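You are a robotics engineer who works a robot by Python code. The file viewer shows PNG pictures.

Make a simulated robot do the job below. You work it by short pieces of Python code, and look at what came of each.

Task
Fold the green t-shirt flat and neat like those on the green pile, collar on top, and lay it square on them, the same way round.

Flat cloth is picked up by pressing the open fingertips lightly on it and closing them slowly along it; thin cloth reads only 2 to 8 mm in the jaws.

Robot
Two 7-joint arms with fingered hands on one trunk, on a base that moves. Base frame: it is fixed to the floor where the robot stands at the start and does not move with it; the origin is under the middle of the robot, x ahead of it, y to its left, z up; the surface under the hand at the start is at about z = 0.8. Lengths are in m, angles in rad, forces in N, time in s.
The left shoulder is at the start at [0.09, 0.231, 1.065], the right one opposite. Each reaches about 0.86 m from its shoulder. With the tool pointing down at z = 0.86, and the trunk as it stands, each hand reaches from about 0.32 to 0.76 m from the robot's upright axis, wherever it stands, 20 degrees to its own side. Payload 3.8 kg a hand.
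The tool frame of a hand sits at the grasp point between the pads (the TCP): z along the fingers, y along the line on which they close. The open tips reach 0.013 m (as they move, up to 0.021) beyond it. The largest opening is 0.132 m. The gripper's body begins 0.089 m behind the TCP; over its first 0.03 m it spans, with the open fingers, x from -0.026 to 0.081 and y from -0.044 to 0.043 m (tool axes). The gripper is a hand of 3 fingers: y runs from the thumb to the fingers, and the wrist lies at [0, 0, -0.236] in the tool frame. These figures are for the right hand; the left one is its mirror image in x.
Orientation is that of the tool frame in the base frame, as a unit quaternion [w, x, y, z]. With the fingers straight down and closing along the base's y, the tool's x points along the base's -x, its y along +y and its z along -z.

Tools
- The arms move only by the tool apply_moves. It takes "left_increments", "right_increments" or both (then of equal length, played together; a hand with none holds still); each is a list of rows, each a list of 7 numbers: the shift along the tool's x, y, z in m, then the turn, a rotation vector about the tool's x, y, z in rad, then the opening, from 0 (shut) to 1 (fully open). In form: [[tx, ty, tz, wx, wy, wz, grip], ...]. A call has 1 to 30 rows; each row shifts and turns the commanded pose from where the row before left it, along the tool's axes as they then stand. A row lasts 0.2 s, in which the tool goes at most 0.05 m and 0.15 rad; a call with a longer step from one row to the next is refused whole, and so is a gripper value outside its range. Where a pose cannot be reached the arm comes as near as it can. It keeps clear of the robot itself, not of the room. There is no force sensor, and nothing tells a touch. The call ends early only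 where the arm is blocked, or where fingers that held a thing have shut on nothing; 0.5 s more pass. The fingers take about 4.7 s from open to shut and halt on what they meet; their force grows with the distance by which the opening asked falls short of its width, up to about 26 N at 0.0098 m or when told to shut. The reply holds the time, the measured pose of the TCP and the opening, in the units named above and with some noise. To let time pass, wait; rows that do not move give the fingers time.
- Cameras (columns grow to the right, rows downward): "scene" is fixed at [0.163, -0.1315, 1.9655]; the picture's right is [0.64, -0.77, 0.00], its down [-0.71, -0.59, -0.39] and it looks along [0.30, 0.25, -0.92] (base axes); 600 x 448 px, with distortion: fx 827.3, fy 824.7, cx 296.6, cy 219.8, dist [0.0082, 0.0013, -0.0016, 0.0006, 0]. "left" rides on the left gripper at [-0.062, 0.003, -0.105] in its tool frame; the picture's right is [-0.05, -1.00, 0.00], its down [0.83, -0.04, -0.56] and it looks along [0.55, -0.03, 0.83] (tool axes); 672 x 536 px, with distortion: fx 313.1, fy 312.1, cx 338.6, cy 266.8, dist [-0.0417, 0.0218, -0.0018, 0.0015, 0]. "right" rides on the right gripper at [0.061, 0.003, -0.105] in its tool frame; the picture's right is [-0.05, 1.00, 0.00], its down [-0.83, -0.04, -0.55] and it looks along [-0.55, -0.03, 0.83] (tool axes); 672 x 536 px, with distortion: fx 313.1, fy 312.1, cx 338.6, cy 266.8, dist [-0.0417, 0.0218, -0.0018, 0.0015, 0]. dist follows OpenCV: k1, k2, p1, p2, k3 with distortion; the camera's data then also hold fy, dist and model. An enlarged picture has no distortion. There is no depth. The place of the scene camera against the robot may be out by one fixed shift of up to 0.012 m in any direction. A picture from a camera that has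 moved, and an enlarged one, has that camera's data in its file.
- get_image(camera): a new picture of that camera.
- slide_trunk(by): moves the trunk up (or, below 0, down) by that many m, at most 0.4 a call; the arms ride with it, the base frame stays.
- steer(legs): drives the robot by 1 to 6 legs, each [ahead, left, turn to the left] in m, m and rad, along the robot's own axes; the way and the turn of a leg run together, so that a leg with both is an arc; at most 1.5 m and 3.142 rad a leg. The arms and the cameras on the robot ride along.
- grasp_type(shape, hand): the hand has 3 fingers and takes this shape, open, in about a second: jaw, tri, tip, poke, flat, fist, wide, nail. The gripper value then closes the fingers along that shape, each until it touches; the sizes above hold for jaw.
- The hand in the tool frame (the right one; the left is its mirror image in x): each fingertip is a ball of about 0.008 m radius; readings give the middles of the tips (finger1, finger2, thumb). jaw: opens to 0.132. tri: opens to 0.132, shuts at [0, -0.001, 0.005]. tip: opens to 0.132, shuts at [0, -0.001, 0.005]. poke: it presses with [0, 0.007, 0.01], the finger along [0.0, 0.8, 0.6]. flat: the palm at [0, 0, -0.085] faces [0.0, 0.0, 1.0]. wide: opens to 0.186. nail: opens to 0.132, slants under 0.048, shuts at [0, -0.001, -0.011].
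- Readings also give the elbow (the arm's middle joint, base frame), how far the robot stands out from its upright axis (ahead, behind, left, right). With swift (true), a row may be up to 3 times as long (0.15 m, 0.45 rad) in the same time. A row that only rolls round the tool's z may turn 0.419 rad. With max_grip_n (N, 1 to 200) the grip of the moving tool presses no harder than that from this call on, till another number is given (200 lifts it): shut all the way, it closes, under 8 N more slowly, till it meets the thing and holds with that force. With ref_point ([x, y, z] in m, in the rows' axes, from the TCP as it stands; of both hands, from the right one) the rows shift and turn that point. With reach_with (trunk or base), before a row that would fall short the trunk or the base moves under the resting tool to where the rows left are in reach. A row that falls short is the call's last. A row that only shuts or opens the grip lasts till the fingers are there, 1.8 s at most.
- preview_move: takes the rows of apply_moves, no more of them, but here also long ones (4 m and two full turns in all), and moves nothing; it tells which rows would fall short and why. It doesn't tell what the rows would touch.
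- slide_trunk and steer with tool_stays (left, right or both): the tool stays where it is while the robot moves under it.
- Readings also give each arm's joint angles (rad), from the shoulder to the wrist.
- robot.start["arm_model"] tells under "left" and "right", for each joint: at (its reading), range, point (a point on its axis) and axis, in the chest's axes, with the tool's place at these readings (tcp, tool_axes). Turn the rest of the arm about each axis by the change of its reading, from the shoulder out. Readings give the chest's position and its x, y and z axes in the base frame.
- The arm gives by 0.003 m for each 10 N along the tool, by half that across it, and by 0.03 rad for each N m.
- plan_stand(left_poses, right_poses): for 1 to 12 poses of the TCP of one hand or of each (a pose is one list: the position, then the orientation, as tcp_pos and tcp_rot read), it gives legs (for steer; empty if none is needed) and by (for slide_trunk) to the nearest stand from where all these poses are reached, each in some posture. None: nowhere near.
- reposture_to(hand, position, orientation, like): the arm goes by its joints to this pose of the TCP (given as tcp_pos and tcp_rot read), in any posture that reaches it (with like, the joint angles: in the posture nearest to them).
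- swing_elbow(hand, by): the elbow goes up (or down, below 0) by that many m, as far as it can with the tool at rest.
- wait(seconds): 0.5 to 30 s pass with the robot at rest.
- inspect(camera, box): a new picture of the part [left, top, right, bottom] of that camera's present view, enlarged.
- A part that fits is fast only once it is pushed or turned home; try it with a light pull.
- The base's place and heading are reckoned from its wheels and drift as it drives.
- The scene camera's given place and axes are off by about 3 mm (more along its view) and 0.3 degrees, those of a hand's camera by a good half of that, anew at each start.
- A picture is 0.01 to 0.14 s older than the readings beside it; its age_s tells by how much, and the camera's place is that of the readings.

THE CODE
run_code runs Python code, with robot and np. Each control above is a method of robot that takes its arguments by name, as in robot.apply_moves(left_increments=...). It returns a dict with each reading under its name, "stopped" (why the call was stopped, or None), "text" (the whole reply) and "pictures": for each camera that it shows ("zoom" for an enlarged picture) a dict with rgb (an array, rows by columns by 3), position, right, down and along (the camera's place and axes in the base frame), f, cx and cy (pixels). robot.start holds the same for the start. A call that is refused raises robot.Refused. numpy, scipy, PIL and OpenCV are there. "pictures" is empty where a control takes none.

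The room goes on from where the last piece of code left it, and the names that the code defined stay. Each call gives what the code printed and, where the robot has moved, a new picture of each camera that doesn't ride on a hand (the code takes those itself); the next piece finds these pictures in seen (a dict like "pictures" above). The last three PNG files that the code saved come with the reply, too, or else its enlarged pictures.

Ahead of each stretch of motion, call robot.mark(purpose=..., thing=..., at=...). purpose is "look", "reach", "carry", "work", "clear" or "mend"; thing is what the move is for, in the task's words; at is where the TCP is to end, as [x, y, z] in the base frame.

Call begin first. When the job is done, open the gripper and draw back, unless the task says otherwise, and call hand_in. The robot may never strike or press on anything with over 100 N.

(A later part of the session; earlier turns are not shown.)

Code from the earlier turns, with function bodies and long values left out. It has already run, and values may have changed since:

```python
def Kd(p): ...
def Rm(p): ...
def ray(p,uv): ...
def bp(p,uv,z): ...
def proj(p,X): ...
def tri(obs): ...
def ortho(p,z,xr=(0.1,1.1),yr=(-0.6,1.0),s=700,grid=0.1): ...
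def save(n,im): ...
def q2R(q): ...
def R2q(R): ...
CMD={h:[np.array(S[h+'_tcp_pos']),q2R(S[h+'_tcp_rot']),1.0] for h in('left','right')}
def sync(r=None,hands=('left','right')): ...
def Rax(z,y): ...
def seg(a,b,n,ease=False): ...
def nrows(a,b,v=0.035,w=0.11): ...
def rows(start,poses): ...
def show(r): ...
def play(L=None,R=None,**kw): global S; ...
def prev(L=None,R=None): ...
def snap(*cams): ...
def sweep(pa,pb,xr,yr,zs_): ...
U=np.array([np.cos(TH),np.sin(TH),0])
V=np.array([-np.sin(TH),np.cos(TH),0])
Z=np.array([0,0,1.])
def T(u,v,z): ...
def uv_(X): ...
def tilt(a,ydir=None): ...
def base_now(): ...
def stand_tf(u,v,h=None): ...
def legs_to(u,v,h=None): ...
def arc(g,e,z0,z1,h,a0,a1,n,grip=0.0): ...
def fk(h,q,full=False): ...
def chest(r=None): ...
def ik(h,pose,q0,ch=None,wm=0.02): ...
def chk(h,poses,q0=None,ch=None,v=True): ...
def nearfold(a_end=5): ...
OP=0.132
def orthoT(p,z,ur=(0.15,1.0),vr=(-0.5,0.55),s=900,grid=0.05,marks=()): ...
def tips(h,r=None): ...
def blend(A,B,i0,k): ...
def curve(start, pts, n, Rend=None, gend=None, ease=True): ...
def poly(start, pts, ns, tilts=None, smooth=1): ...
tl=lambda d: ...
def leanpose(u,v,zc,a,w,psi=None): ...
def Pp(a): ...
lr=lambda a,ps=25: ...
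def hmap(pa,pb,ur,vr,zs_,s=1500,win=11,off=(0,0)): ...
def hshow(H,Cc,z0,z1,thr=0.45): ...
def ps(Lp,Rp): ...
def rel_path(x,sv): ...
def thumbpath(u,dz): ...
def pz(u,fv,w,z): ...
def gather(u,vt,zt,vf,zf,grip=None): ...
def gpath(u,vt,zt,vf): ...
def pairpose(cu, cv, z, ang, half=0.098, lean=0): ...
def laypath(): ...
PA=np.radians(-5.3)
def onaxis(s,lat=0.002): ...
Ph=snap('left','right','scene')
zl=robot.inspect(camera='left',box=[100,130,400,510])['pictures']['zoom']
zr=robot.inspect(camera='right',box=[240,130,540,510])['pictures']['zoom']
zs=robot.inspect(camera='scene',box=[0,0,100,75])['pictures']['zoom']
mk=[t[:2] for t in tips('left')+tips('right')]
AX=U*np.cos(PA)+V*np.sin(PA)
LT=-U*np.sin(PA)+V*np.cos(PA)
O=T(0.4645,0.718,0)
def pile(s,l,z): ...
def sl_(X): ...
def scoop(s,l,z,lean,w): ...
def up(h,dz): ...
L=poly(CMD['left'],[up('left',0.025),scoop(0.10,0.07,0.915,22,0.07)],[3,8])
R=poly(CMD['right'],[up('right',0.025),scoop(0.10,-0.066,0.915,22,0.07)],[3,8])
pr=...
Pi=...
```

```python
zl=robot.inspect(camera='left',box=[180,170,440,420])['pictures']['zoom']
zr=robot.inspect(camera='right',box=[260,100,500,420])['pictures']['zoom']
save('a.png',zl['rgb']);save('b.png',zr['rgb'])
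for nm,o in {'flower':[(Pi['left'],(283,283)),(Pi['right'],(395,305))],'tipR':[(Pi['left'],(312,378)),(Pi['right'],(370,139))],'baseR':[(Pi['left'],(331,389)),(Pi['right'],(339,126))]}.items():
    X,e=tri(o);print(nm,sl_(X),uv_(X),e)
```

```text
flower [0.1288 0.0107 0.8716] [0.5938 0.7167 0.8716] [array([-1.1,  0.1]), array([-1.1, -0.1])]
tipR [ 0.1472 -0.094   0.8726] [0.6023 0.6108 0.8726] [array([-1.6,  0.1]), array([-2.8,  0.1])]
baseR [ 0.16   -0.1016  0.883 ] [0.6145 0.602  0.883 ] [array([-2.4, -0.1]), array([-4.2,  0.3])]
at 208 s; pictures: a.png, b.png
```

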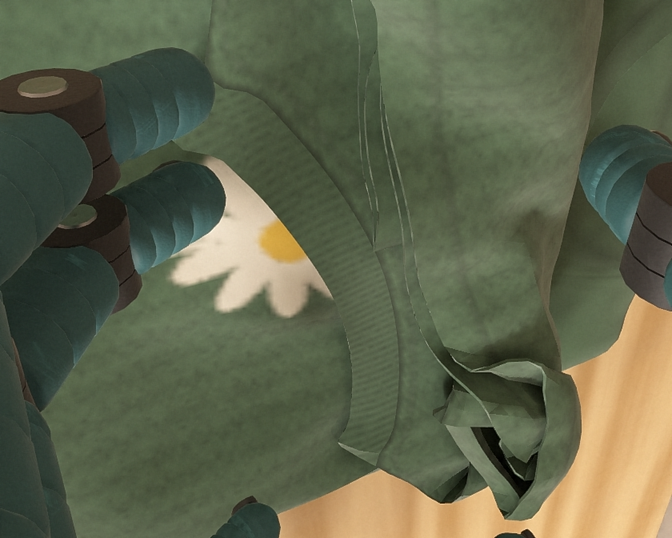

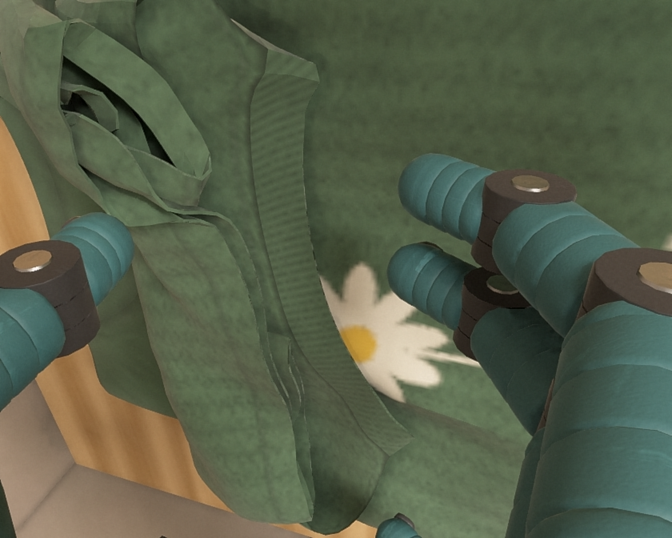

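```python
lL,lR=0.068,-0.066;w=0.07
L=poly(CMD['left'],[scoop(0.088,lL,0.882,28,w),scoop(0.10,lL,0.879,28,w),scoop(0.148,lL,0.879,28,w)],[4,1,5])
R=poly(CMD['right'],[scoop(0.11,lR,0.88,28,w),scoop(0.125,lR,0.876,28,w),scoop(0.172,lR,0.875,28,w)],[4,1,5])
pr=prev(L,R)
if 'every row' in pr['text']:
    r=play(L,R)
    Pj=snap('left','right')
    save('a.png',np.hstack([Pj['left']['rgb'],Pj['right']['rgb']]))
```

```text
every row is in reach
left fingertips at the last pose, as now bent (base frame): [[0.465, 0.886, 0.88], [0.466, 0.862, 0.879], [0.541, 0.881, 0.921]]
right fingertips at the last pose, as now bent (base frame): [[0.504, 0.73, 0.876], [0.502, 0.754, 0.876], [0.577, 0.749, 0.916]]
t 211.0 stopped None
left [0.5003, 0.8771, 0.9042] err [0.0008 0.0004 0.0006] [ 0.     0.002 -0.003] open 0.0689 q [2.084, 1.192, -2.112, 1.799, -1.71, 0.588, 0.833] elb [0.1491, 0.945, 1.272]
right [0.5378, 0.7456, 0.8998] err [0.0018 0.     0.0002] [ 0.    -0.002  0.003] open 0.0699 q [1.983, 0.216, -1.644, 1.176, 1.311, -1.333, -1.37] elb [0.4441, 0.447, 1.1899]
at 211 s; pictures: scene, a.png
```

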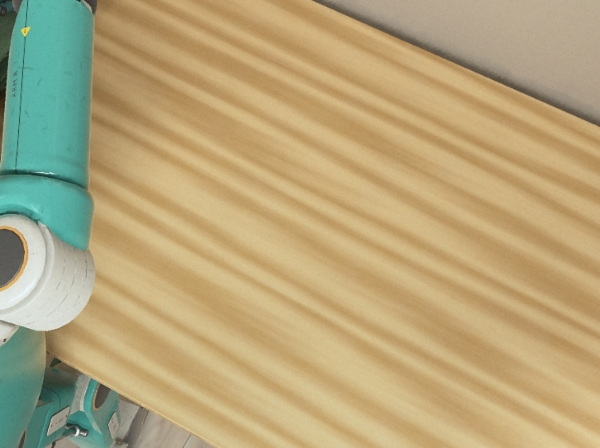

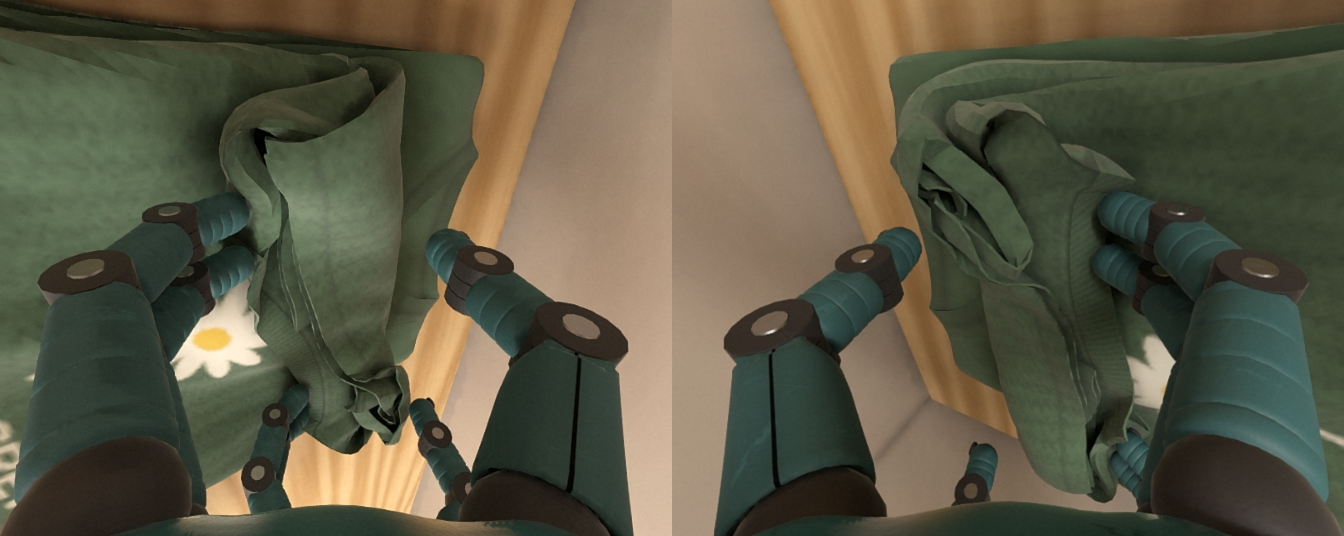

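```python
L=seg(CMD['left'],scoop(0.215,lL,0.884,30,w),7);R=seg(CMD['right'],scoop(0.225,lR,0.881,30,w),7)
r=play(L,R)
Pk=snap('left','right')
save('a.png',np.hstack([Pk['left']['rgb'],Pk['right']['rgb']]))
save('c.png',np.hstack([orthoT(Pk['left'],0.875,(0.55,0.85),(0.54,0.86),1700),orthoT(Pk['right'],0.875,(0.55,0.85),(0.54,0.86),1700)]))
```

```text
t 213.1 stopped None
left [0.5665, 0.8831, 0.9094] err [ 0.0012  0.0001 -0.0004] [-0.004 -0.    -0.001] open 0.0689 q [2.014, 1.049, -2.023, 1.538, -1.546, 0.595, 0.654] elb [0.1901, 0.926, 1.253]
right [0.5889, 0.75, 0.9068] err [ 0.001  -0.0005 -0.    ] [-0.005 -0.001  0.002] open 0.0699 q [1.962, 0.202, -1.637, 1.0, 1.299, -1.295, -1.52] elb [0.4428, 0.45, 1.182]
at 213 s; pictures: scene, a.png, c.png
```

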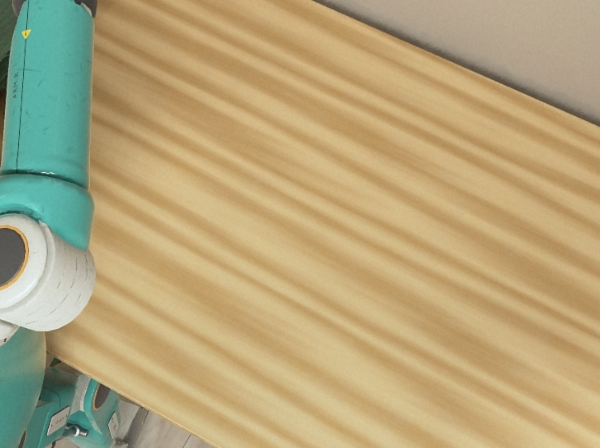

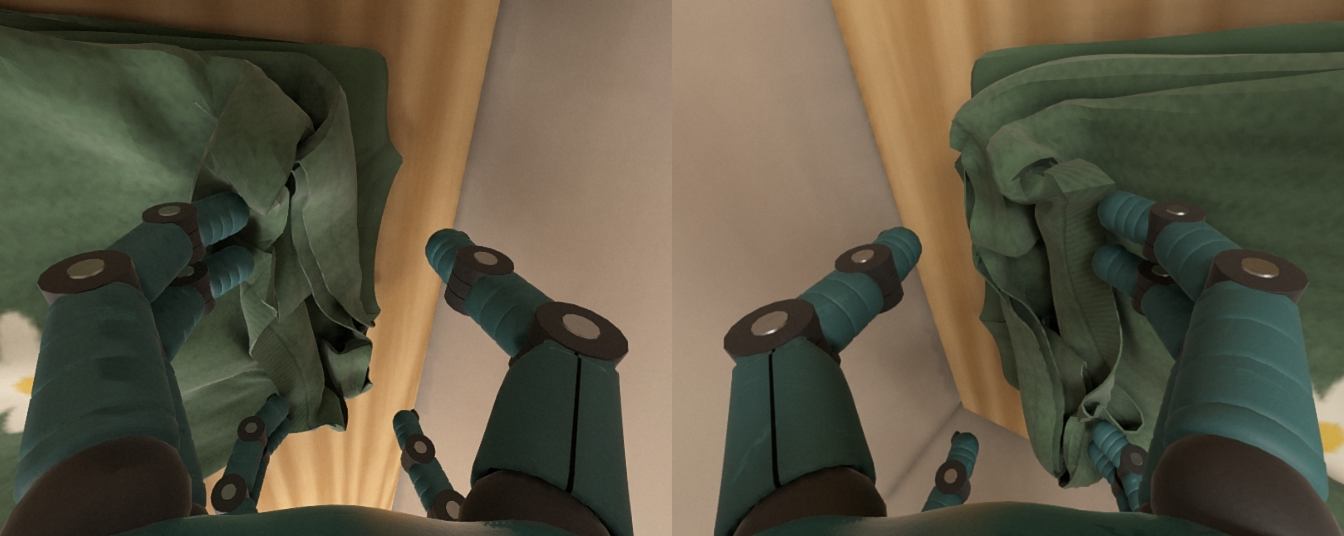

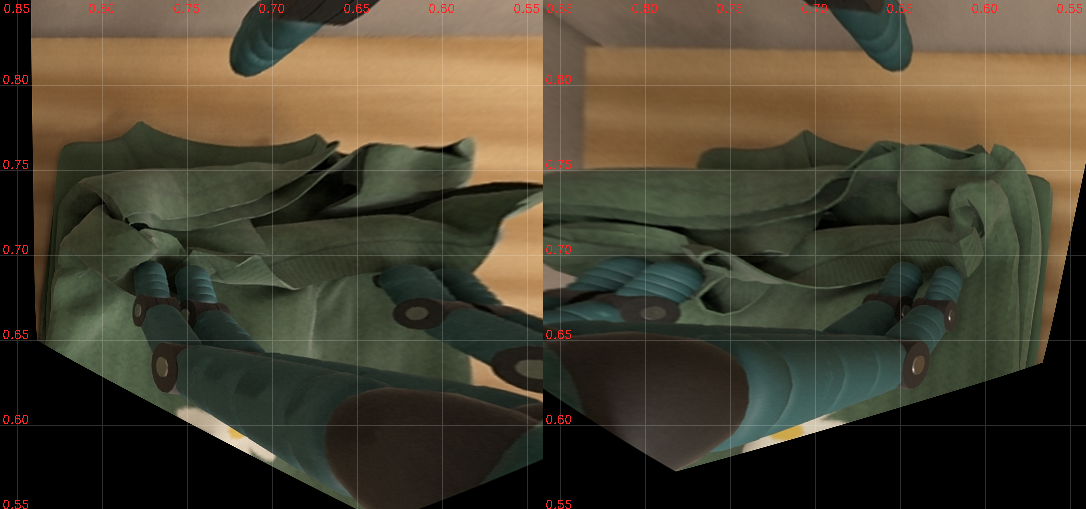

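```python
zl=robot.inspect(camera='left',box=[150,40,400,440])['pictures']['zoom']
zr=robot.inspect(camera='right',box=[270,70,520,490])['pictures']['zoom']
zl2=robot.inspect(camera='left',box=[170,140,370,380])['pictures']['zoom']
zr2=robot.inspect(camera='right',box=[340,340,520,500])['pictures']['zoom']
save('a.png',np.hstack([zl['rgb'],zr['rgb']]));save('b.png',np.hstack([zl2['rgb'],zr2['rgb']]))
```

```text
at 217 s; pictures: a.png, b.png
```

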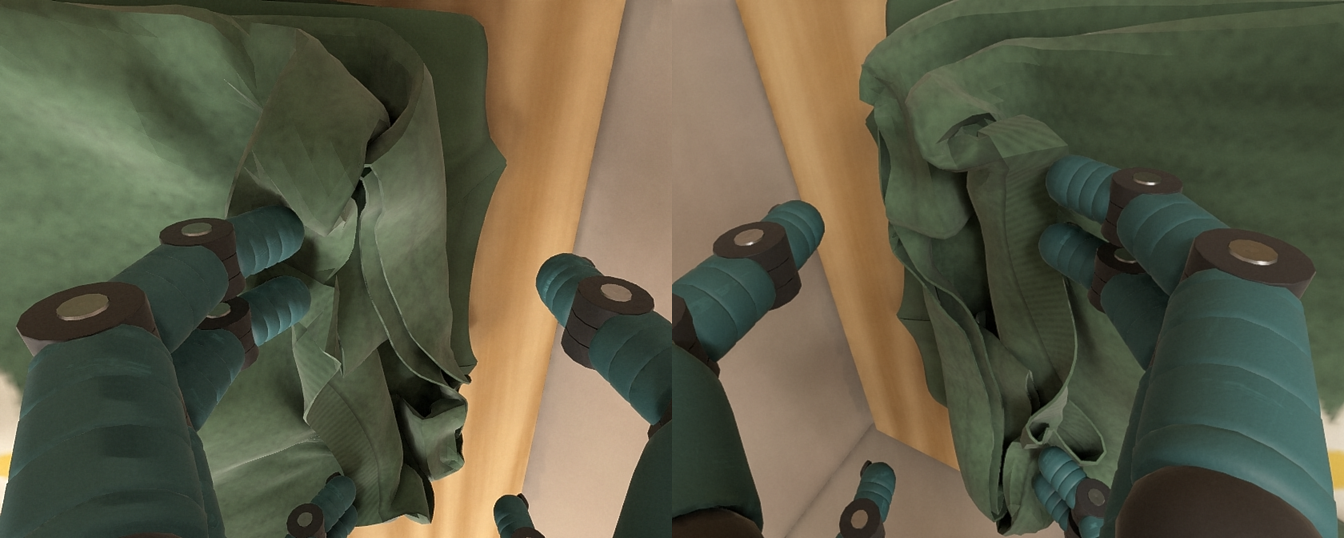

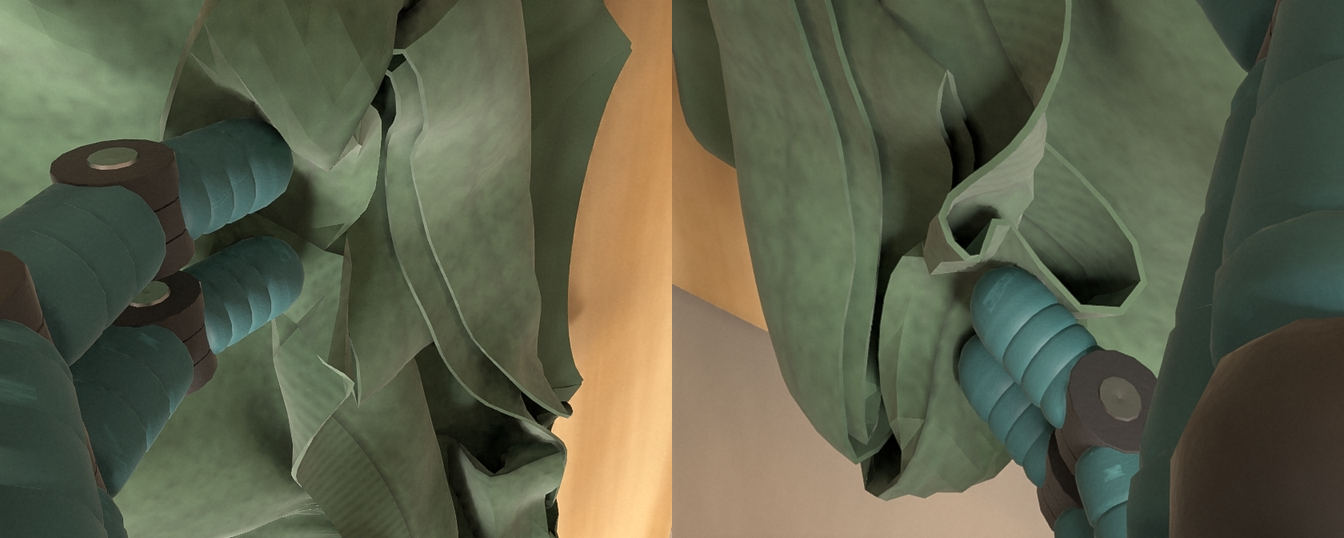

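```python
L=poly(CMD['left'],[scoop(0.265,lL,0.884,33,0.06),scoop(0.325,lL,0.877,38,0.05),scoop(0.335,lL,0.885,38,0.05),scoop(0.31,lL,0.935,35,0.05)],[5,6,1,4])
R=poly(CMD['right'],[scoop(0.27,lR,0.881,33,0.06),scoop(0.325,lR,0.876,39,0.05),scoop(0.335,lR,0.885,40,0.05),scoop(0.31,lR,0.935,35,0.05)],[5,6,1,4])
pr=prev(L,R)
if 'every row' in pr['text']:
    r=play(L,R)
    Pl=snap('left','right')
    save('a.png',np.hstack([Pl['left']['rgb'],Pl['right']['rgb']]))
    save('c.png',np.hstack([orthoT(Pl['left'],0.865,(0.55,0.87),(0.52,0.87),1600),orthoT(Pl['right'],0.865,(0.55,0.87),(0.52,0.87),1600)]))
```

```text
every row is in reach
left fingertips at the last pose, as now bent (base frame): [[0.617, 0.9, 0.93], [0.619, 0.876, 0.93], [0.688, 0.895, 0.98]]
right fingertips at the last pose, as now bent (base frame): [[0.632, 0.742, 0.929], [0.63, 0.766, 0.929], [0.701, 0.761, 0.98]]
t 222.3 stopped None
left [0.6502, 0.8908, 0.958] err [ 0.0008 -0.0001 -0.    ] [ 0.     0.001 -0.002] open 0.0503 q [1.972, 0.899, -1.885, 1.189, -1.367, 0.656, 0.408] elb [0.2289, 0.899, 1.238]
right [0.6626, 0.7571, 0.9577] err [ 0.0006 -0.0004 -0.0003] [-0.002  0.003 -0.001] open 0.0496 q [1.991, 0.143, -1.616, 0.682, 1.299, -1.255, -1.77] elb [0.428, 0.4649, 1.187]
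at 222 s; pictures: scene, a.png, c.png
```

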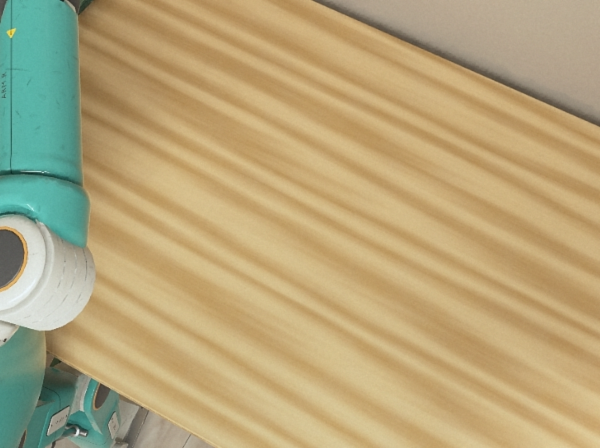

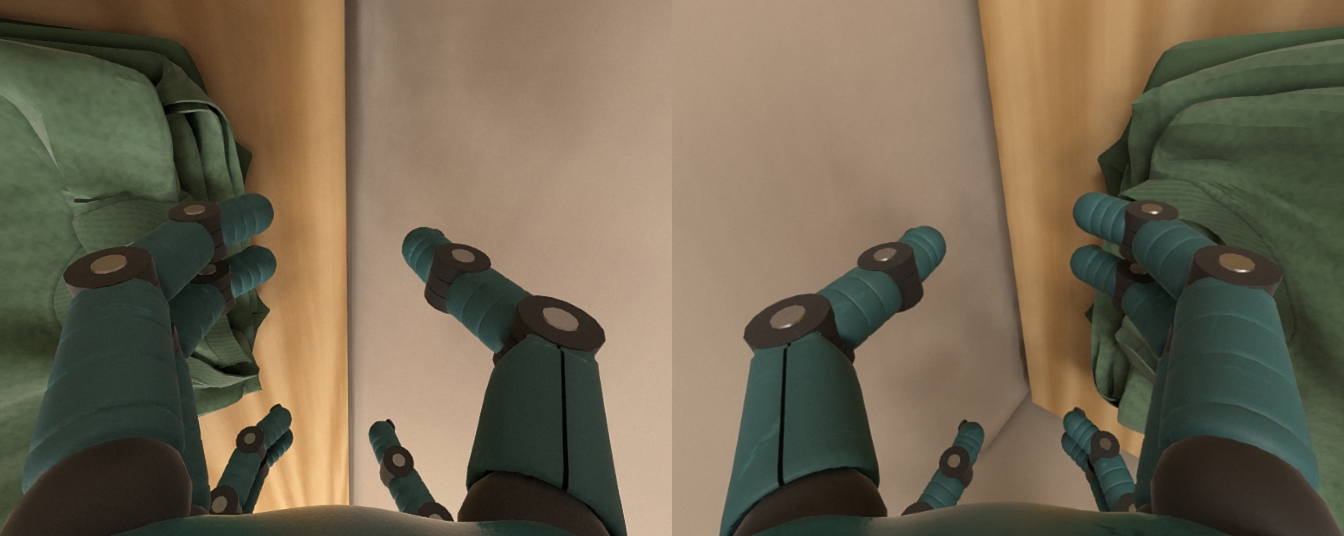

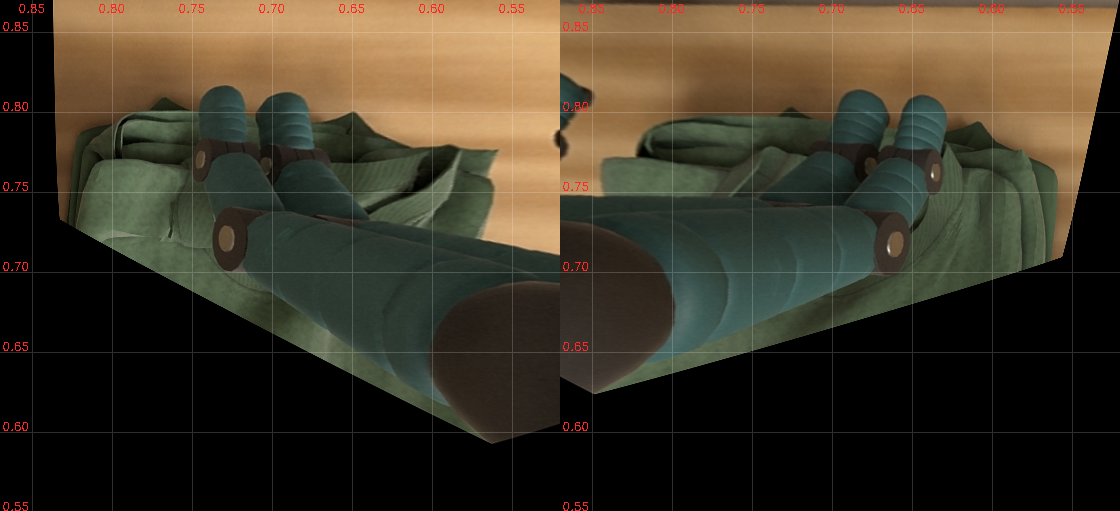

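```python
def vpose(s,l,z,w,lean=0):
    a=np.radians(lean);return [pile(s,l,z),Rax(AX*np.sin(a)-Z*np.cos(a),-AX),w/OP]
robot.mark(purpose='clear',thing='folded green t-shirt',at=pile(0.17,0.09,1.04).tolist())
hl=vpose(0.17,0.085,1.04,0.11);hr=vpose(0.17,-0.12,1.04,0.11)
L=curve(CMD['left'],[pile(0.28,0.07,1.03),hl[0]],12,hl[1],hl[2]);R=curve(CMD['right'],[pile(0.28,-0.08,1.03),hr[0]],12,hr[1],hr[2])
pr=prev(L,R)
if 'every row' in pr['text']:
    r=play(L,R)
    Pm=snap('left','right','scene')
    save('a.png',np.hstack([Pm['left']['rgb'],Pm['right']['rgb']]))
    save('c.png',np.hstack([orthoT(Pm['left'],0.862,(0.40,0.87),(0.52,0.90),1500),orthoT(Pm['right'],0.862,(0.40,0.87),(0.52,0.90),1500)]))
```

```text
every row is in reach
left fingertips at the last pose, as now bent (base frame): [[0.451, 0.902, 1.035], [0.453, 0.878, 1.035], [0.519, 0.896, 1.036]]
right fingertips at the last pose, as now bent (base frame): [[0.473, 0.673, 1.035], [0.471, 0.697, 1.035], [0.538, 0.691, 1.036]]
t 225.1 stopped None
left [0.4851, 0.8927, 1.0402] err [0.0007 0.0003 0.0002] [ 0.001  0.004 -0.002] open 0.1098 q [2.19, 1.047, -1.88, 1.262, -1.054, 1.438, 0.229] elb [0.1871, 0.908, 1.301]
right [0.504, 0.6884, 1.0405] err [0.0003 0.0001 0.0005] [ 0.003  0.    -0.003] open 0.1103 q [2.073, 0.45, -1.346, 1.145, 1.812, -1.641, -1.682] elb [0.4708, 0.3921, 1.249]
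at 225 s; pictures: scene, a.png, c.png
```

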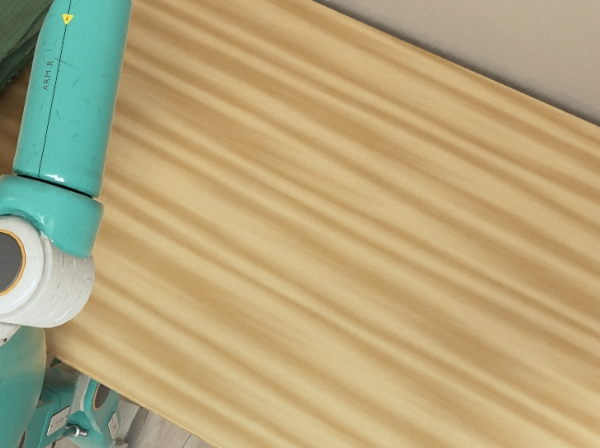

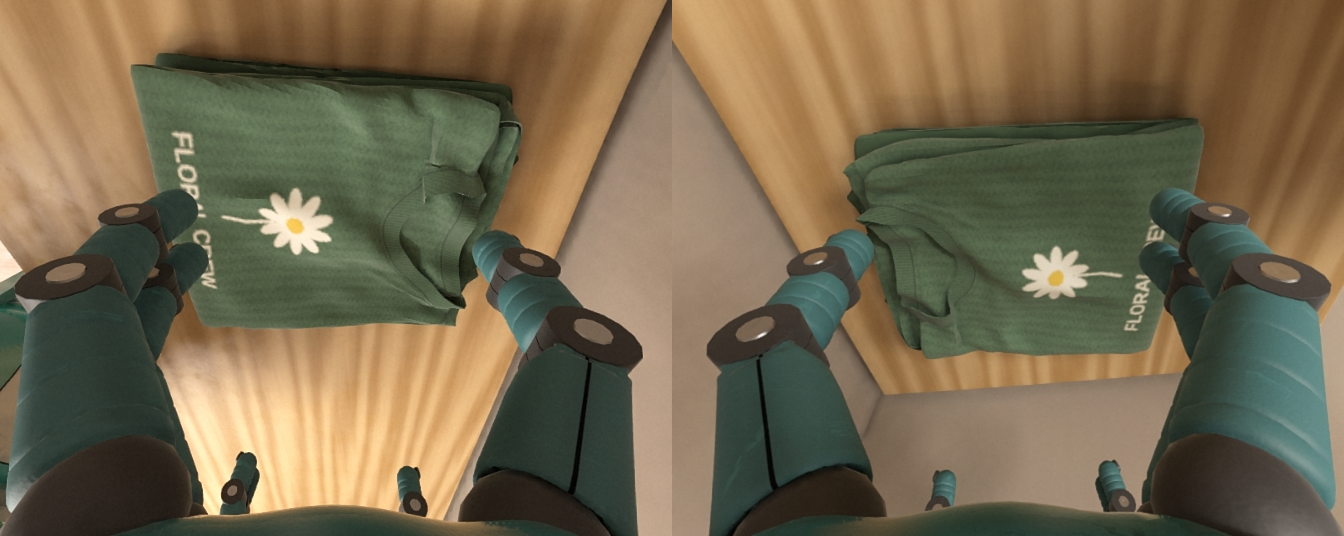

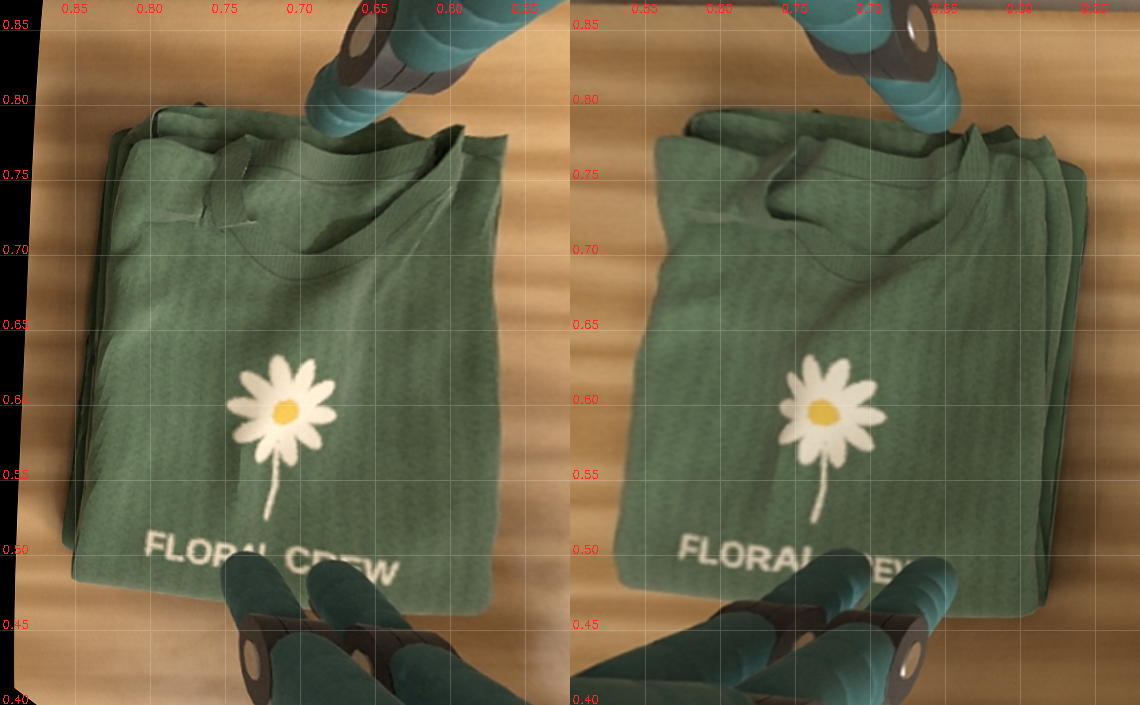

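```python
zl=robot.inspect(camera='left',box=[360,70,540,340])['pictures']['zoom']
zr=robot.inspect(camera='right',box=[160,110,340,370])['pictures']['zoom']
save('a.png',np.hstack([zl['rgb'],zr['rgb']]))
zL=robot.inspect(camera='left',box=[120,40,540,340])['pictures']['zoom']
zR=robot.inspect(camera='right',box=[160,90,550,380])['pictures']['zoom']
ur,vr=(0.44,0.83),(0.54,0.88)
H,Cc=hmap(zL,zR,ur,vr,np.arange(0.83,0.915,0.001),s=1700,win=8)
save('b.png',np.hstack([hshow(H,Cc,0.83,0.91,0.45),orthoT(zL,0.872,(ur[0],ur[1]+1e-7),(vr[0],vr[1]+1e-7),1700)]))
save('c.png',np.hstack([zL['rgb'],zR['rgb']]))
```

```text
at 225 s; pictures: a.png, b.png, c.png
```

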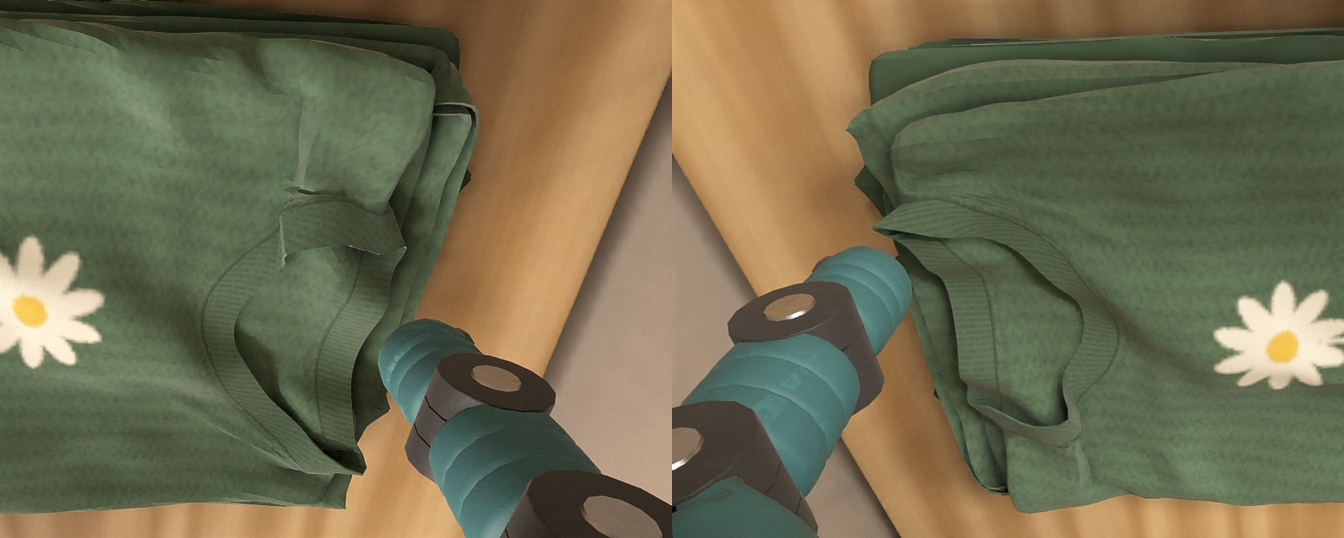

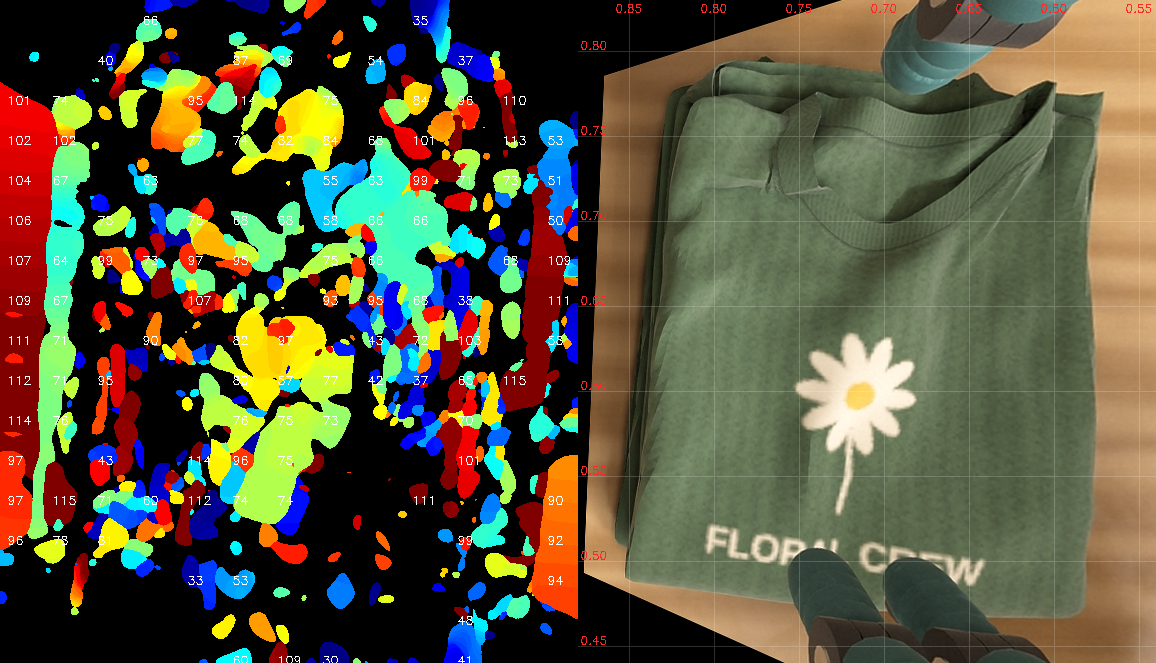

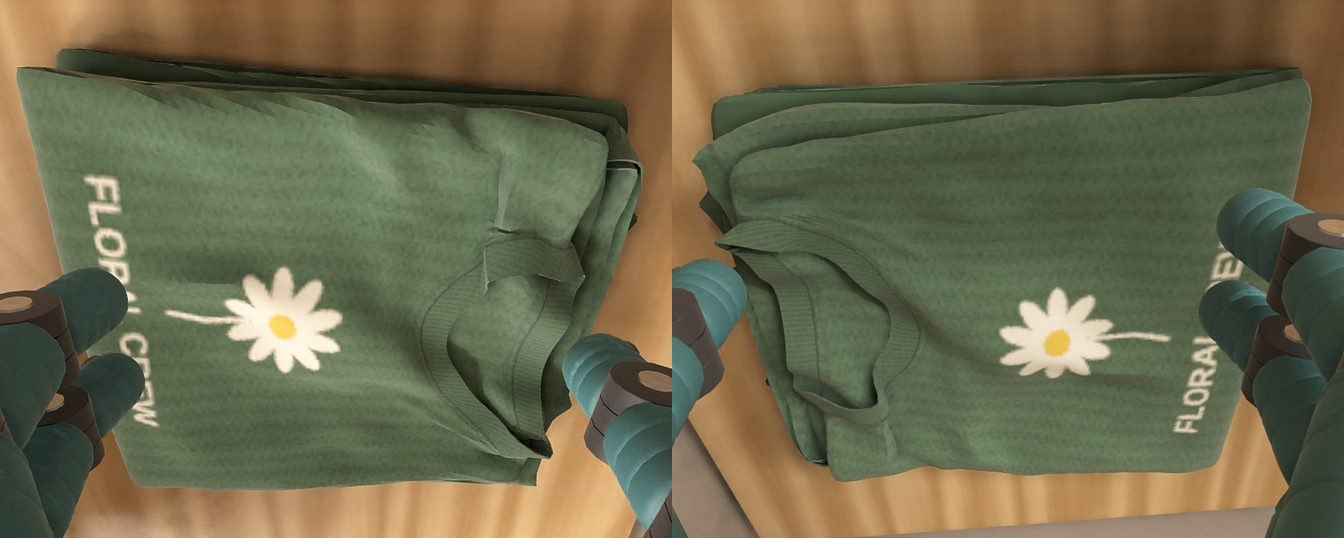

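```python
for nm,o in {'shL':[(zl,(432,75)),(zr,(343,510))],'pleat':[(zl,(290,192)),(zr,(411,443))],'tipL':[(zl,(405,250)),(zr,(295,402))],'tipR':[(zl,(365,472)),(zr,(202,228))],'flower':[(zl,(29,311)),(zr,(611,346))],'petal':[(zl,(103,300)),(zr,(542,343))],'hemR':[(zl,(345,508)),(zr,(173,130))],
   'stem':[(zL,(166,313)),(zR,(498,339))],'F':[(zL,(85,178)),(zR,(528,431))],'foldL':[(zL,(18,68)),(zR,(541,466))],'foldR':[(zL,(135,484)),(zR,(636,85))],'neck':[(zl,(234,335)),(zr,(411,325))]}.items():
    X,e=tri(o);print(nm,sl_(X),e)
```

```text
shL [0.2904 0.1229 0.8861] [array([3. , 0.3]), array([ 1.6, -0.6])]
pleat [0.2449 0.0753 0.8804] [array([-3.5, -0.5]), array([-2.6,  0.6])]
tipL [0.3078 0.0489 0.8712] [array([-1.4, -0.4]), array([-1.2,  0.4])]
tipR [ 0.3142 -0.0692  0.8922] [array([-2.8, -1.1]), array([-3.8,  0.9])]
flower [0.1318 0.0123 0.8793] [array([-2.9,  0. ]), array([-2.8, -0.1])]
petal [0.1673 0.0155 0.8699] [array([-2.7, -0.2]), array([-2.6,  0.1])]
hemR [ 0.318  -0.1087  0.88  ] [array([-1.7, -0.7]), array([-2.7,  0.5])]
stem [0.0619 0.0159 0.8755] [array([-3.5,  0.4]), array([-3.4, -0.5])]
F [0.0336 0.0909 0.881 ] [array([-7.6,  0.4]), array([-5.4, -1.4])]
foldL [0.0123 0.136  0.8738] [array([-5.9, -0.2]), array([-3.3, -1.1])]
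foldR [ 0.017  -0.1282  0.8749] [array([-1. ,  0.3]), array([-1.8, -0.1])]
neck [ 0.2349 -0.      0.871 ] [array([-2.1, -0.4]), array([-2.1,  0.4])]
at 225 s; pictures: none, as the robot has not moved
```

```python
w=0.05
robot.mark(purpose='work',thing='folded green t-shirt, smooth the shoulders flat',at=scoop(0.285,0.09,0.866,30,w)[0].tolist())
L=curve(CMD['left'],[pile(0.27,0.085,1.0),scoop(0.262,0.083,0.905,30,w)[0]],12,scoop(0,0,0,30,w)[1],w/OP)
R=curve(CMD['right'],[pile(0.27,-0.09,1.0),scoop(0.265,-0.082,0.905,30,w)[0]],12,scoop(0,0,0,30,w)[1],w/OP)
L+=poly(L[-1],[scoop(0.262,0.083,0.868,30,w),scoop(0.284,0.088,0.863,30,w),scoop(0.284,0.088,0.859,30,w),scoop(0.284,0.088,0.859,30,w),scoop(0.282,0.088,0.91,30,w)],[4,5,1,2,4],smooth=0)
R+=poly(R[-1],[scoop(0.265,-0.082,0.868,30,w),scoop(0.281,-0.089,0.864,30,w),scoop(0.281,-0.089,0.86,30,w),scoop(0.281,-0.089,0.86,30,w),scoop(0.279,-0.089,0.91,30,w)],[4,5,1,2,4],smooth=0)
pr=prev(L,R)
if 'every row' in pr['text']:
    r=play(L[:-5],R[:-5])
    Pn=snap('left','right')
    save('b.png',np.hstack([Pn['left']['rgb'],Pn['right']['rgb']]))
    hl=vpose(0.17,0.09,1.0,0.09);hr=vpose(0.17,-0.11,1.0,0.09)
    L2=L[-4:]+curve(L[-1],[pile(0.27,0.09,0.99),hl[0]],10,hl[1],hl[2]);R2=R[-4:]+curve(R[-1],[pile(0.27,-0.1,0.99),hr[0]],10,hr[1],hr[2])
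    r=play(L2,R2)
    Po=snap('left','right')
    zL=robot.inspect(camera='left',box=[70,30,590,400])['pictures']['zoom']
    zR=robot.inspect(camera='right',box=[100,50,620,420])['pictures']['zoom']
    save('a.png',np.hstack([zL['rgb'],zR['rgb']]))
    save('c.png',np.hstack([orthoT(Po['left'],0.87,(0.42,0.85),(0.52,0.90),1500),orthoT(Po['right'],0.87,(0.42,0.85),(0.52,0.90),1500)]))
```

```text
every row is in reach
left fingertips at the last pose, as now bent (base frame): [[0.57, 0.916, 0.894], [0.572, 0.892, 0.894], [0.68, 0.914, 0.959]]
right fingertips at the last pose, as now bent (base frame): [[0.586, 0.715, 0.894], [0.584, 0.738, 0.894], [0.694, 0.737, 0.96]]
t 229.8 stopped None
left [0.624, 0.909, 0.8801] err [0.0005 0.0005 0.0003] [ 0.     0.003 -0.006] open 0.05 q [1.845, 0.881, -1.883, 1.147, -1.353, 0.634, 0.342] elb [0.2299, 0.9059, 1.199]
right [0.6384, 0.7315, 0.8816] err [ 0.0012 -0.0006  0.0008] [-0.001  0.002 -0.003] open 0.049 q [1.897, 0.218, -1.669, 0.883, 1.295, -1.206, -1.639] elb [0.4498, 0.4401, 1.1622]
t 233.9 stopped None
left [0.4845, 0.8982, 1.0001] err [0.0006 0.0008 0.0001] [ 0.004 -0.001 -0.002] open 0.0876 q [2.117, 1.047, -1.885, 1.293, -1.093, 1.358, 0.243] elb [0.189, 0.9141, 1.285]
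right [0.5034, 0.6973, 1.0] err [ 0.0007 -0.0009  0.    ] [-0.     0.006 -0.002] open 0.0877 q [2.007, 0.401, -1.358, 1.126, 1.756, -1.597, -1.681] elb [0.4701, 0.4019, 1.2251]
at 234 s; pictures: scene, b.png, a.png, c.png
```

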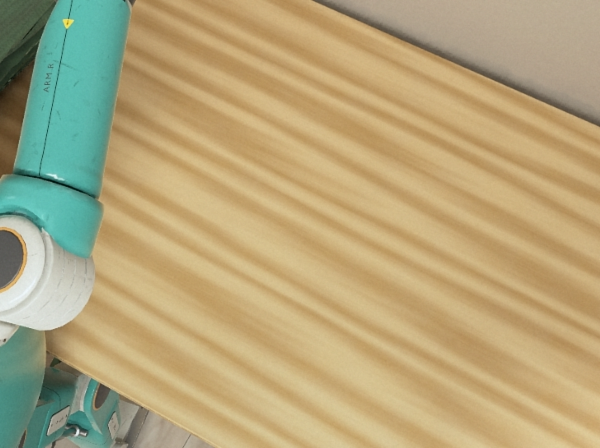

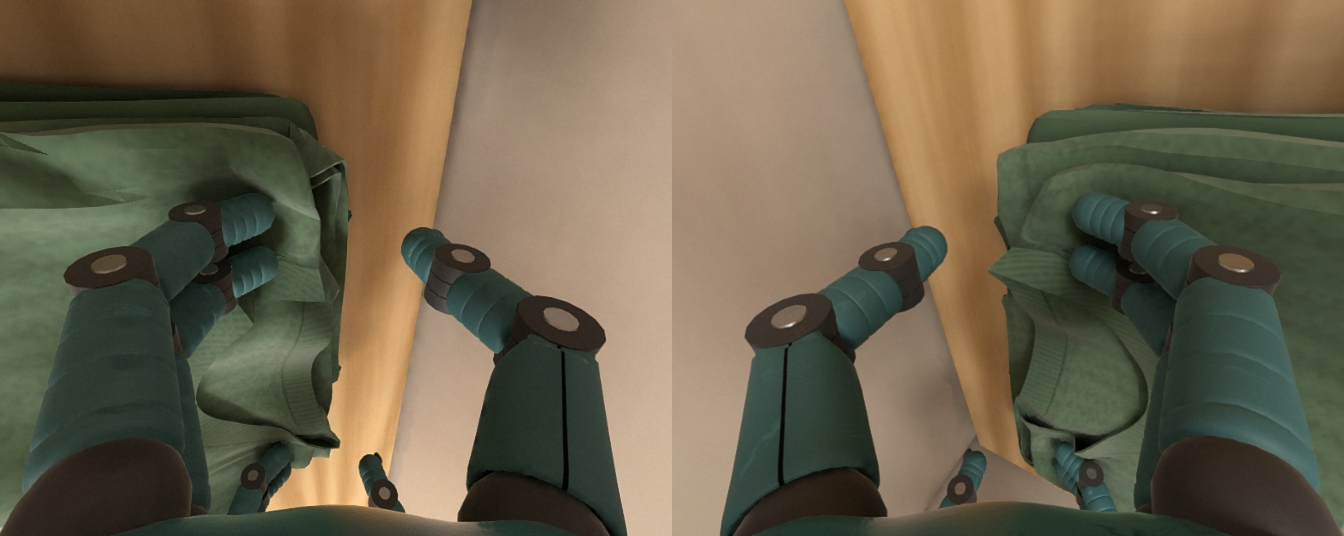

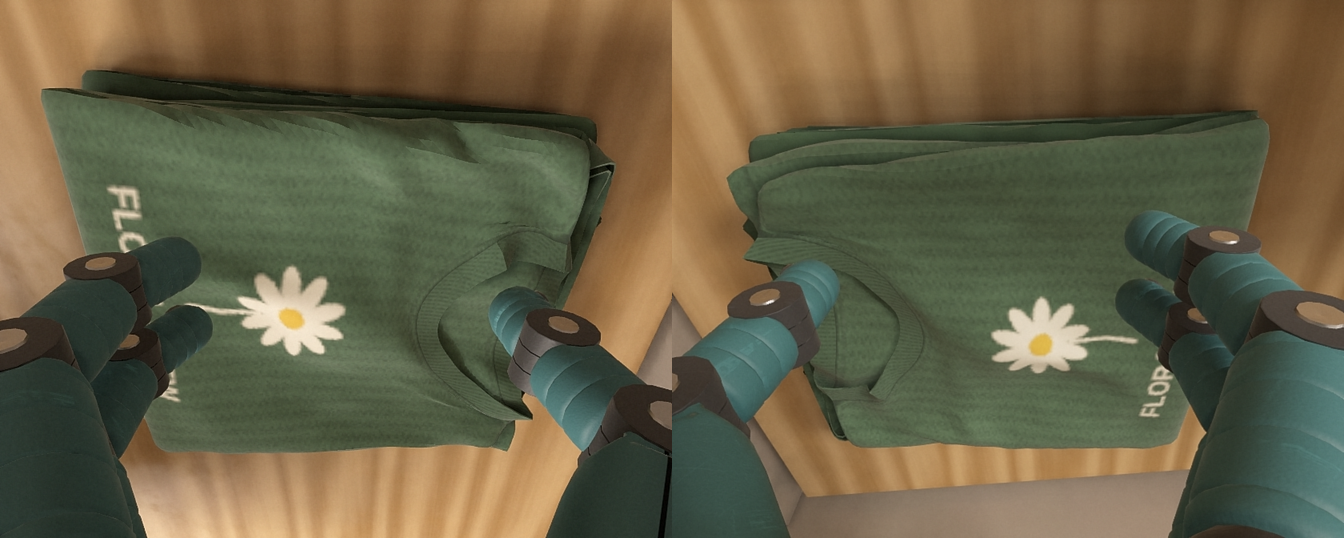

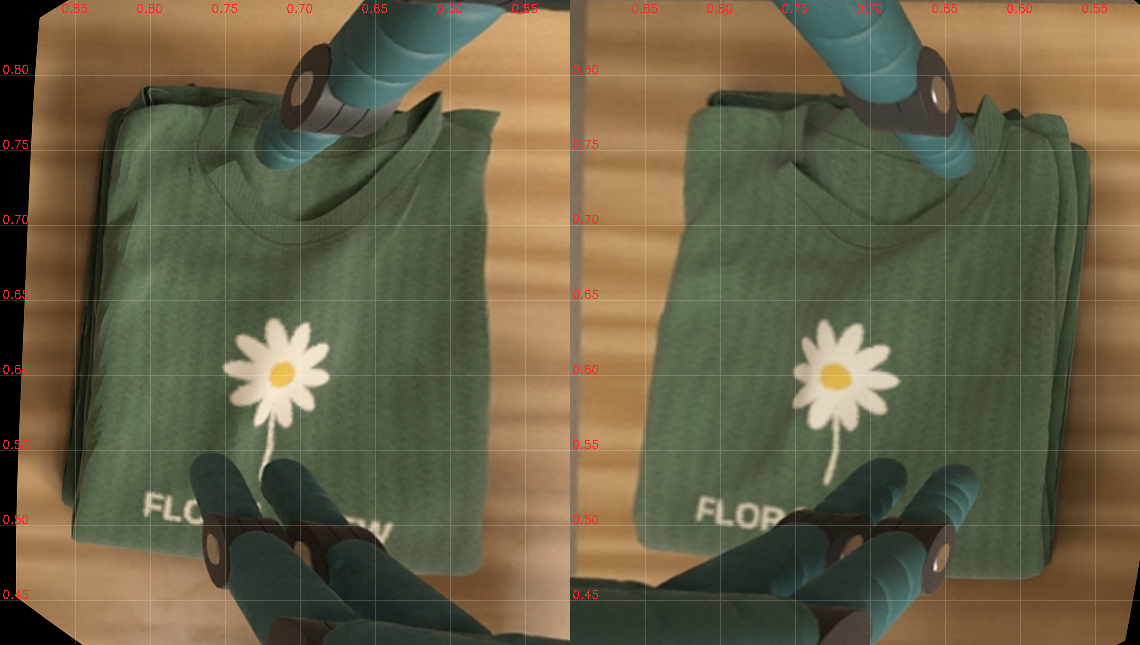

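```python
for nm,o in {'shL':[(zL,(587,142)),(zR,(183,445))],'kink':[(zL,(505,270)),(zR,(204,383))],'tipR':[(zL,(533,418)),(zR,(74,257))],'flower':[(zL,(291,318)),(zR,(369,345))],'petal':[(zL,(344,309)),(zR,(318,339))],'hemR':[(zL,(507,449)),(zR,(56,174))],
   'F':[(zL,(107,187)),(zR,(493,417))],'foldL':[(zL,(42,89)),(zR,(502,442))],'foldR':[(zL,(160,448)),(zR,(595,124))],'neck':[(zL,(439,325)),(zR,(228,327))],'hemL':[(zL,(612,166)),(zR,(168,438))]}.items():
    X,e=tri(o);print(nm,sl_(X),e)
za=robot.inspect(camera='left',box=[400,90,560,260])['pictures']['zoom']
zb=robot.inspect(camera='right',box=[130,130,300,290])['pictures']['zoom']
zs=robot.inspect(camera='scene',box=[0,0,100,100])['pictures']['zoom']
```

```text
shL [0.2994 0.1266 0.8703] [array([1.2, 0.1]), array([ 0.6, -0.3])]
kink [0.2695 0.0514 0.8714] [array([-7. , -1.3]), array([-5.3,  1.8])]
tipR [ 0.3242 -0.0693  0.8804] [array([-3.3, -1.4]), array([-4.4,  1.2])]
flower [0.1355 0.0116 0.8779] [array([-2.2,  0.1]), array([-2. , -0.1])]
petal [0.1719 0.0136 0.866 ] [array([-0.9, -0. ]), array([-0.8,  0. ])]
hemR [ 0.3206 -0.118   0.8707] [array([-2.4, -1.1]), array([-4. ,  0.7])]
F [0.0333 0.091  0.8784] [array([-8.9,  0.8]), array([-5.6, -1.8])]
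foldL [0.0111 0.136  0.8697] [array([-6.3, -0. ]), array([-3.1, -1.2])]
foldR [ 0.018  -0.1299  0.8732] [array([-1. ,  0.4]), array([-1.9, -0. ])]
neck [0.2406 0.0019 0.8624] [array([-2.1, -0.4]), array([-2. ,  0.4])]
hemL [0.3132 0.1159 0.8722] [array([-5.1, -0.6]), array([-2.7,  1.3])]
at 234 s; pictures: 439_zoom.png, 440_zoom.png, 441_zoom.png
```

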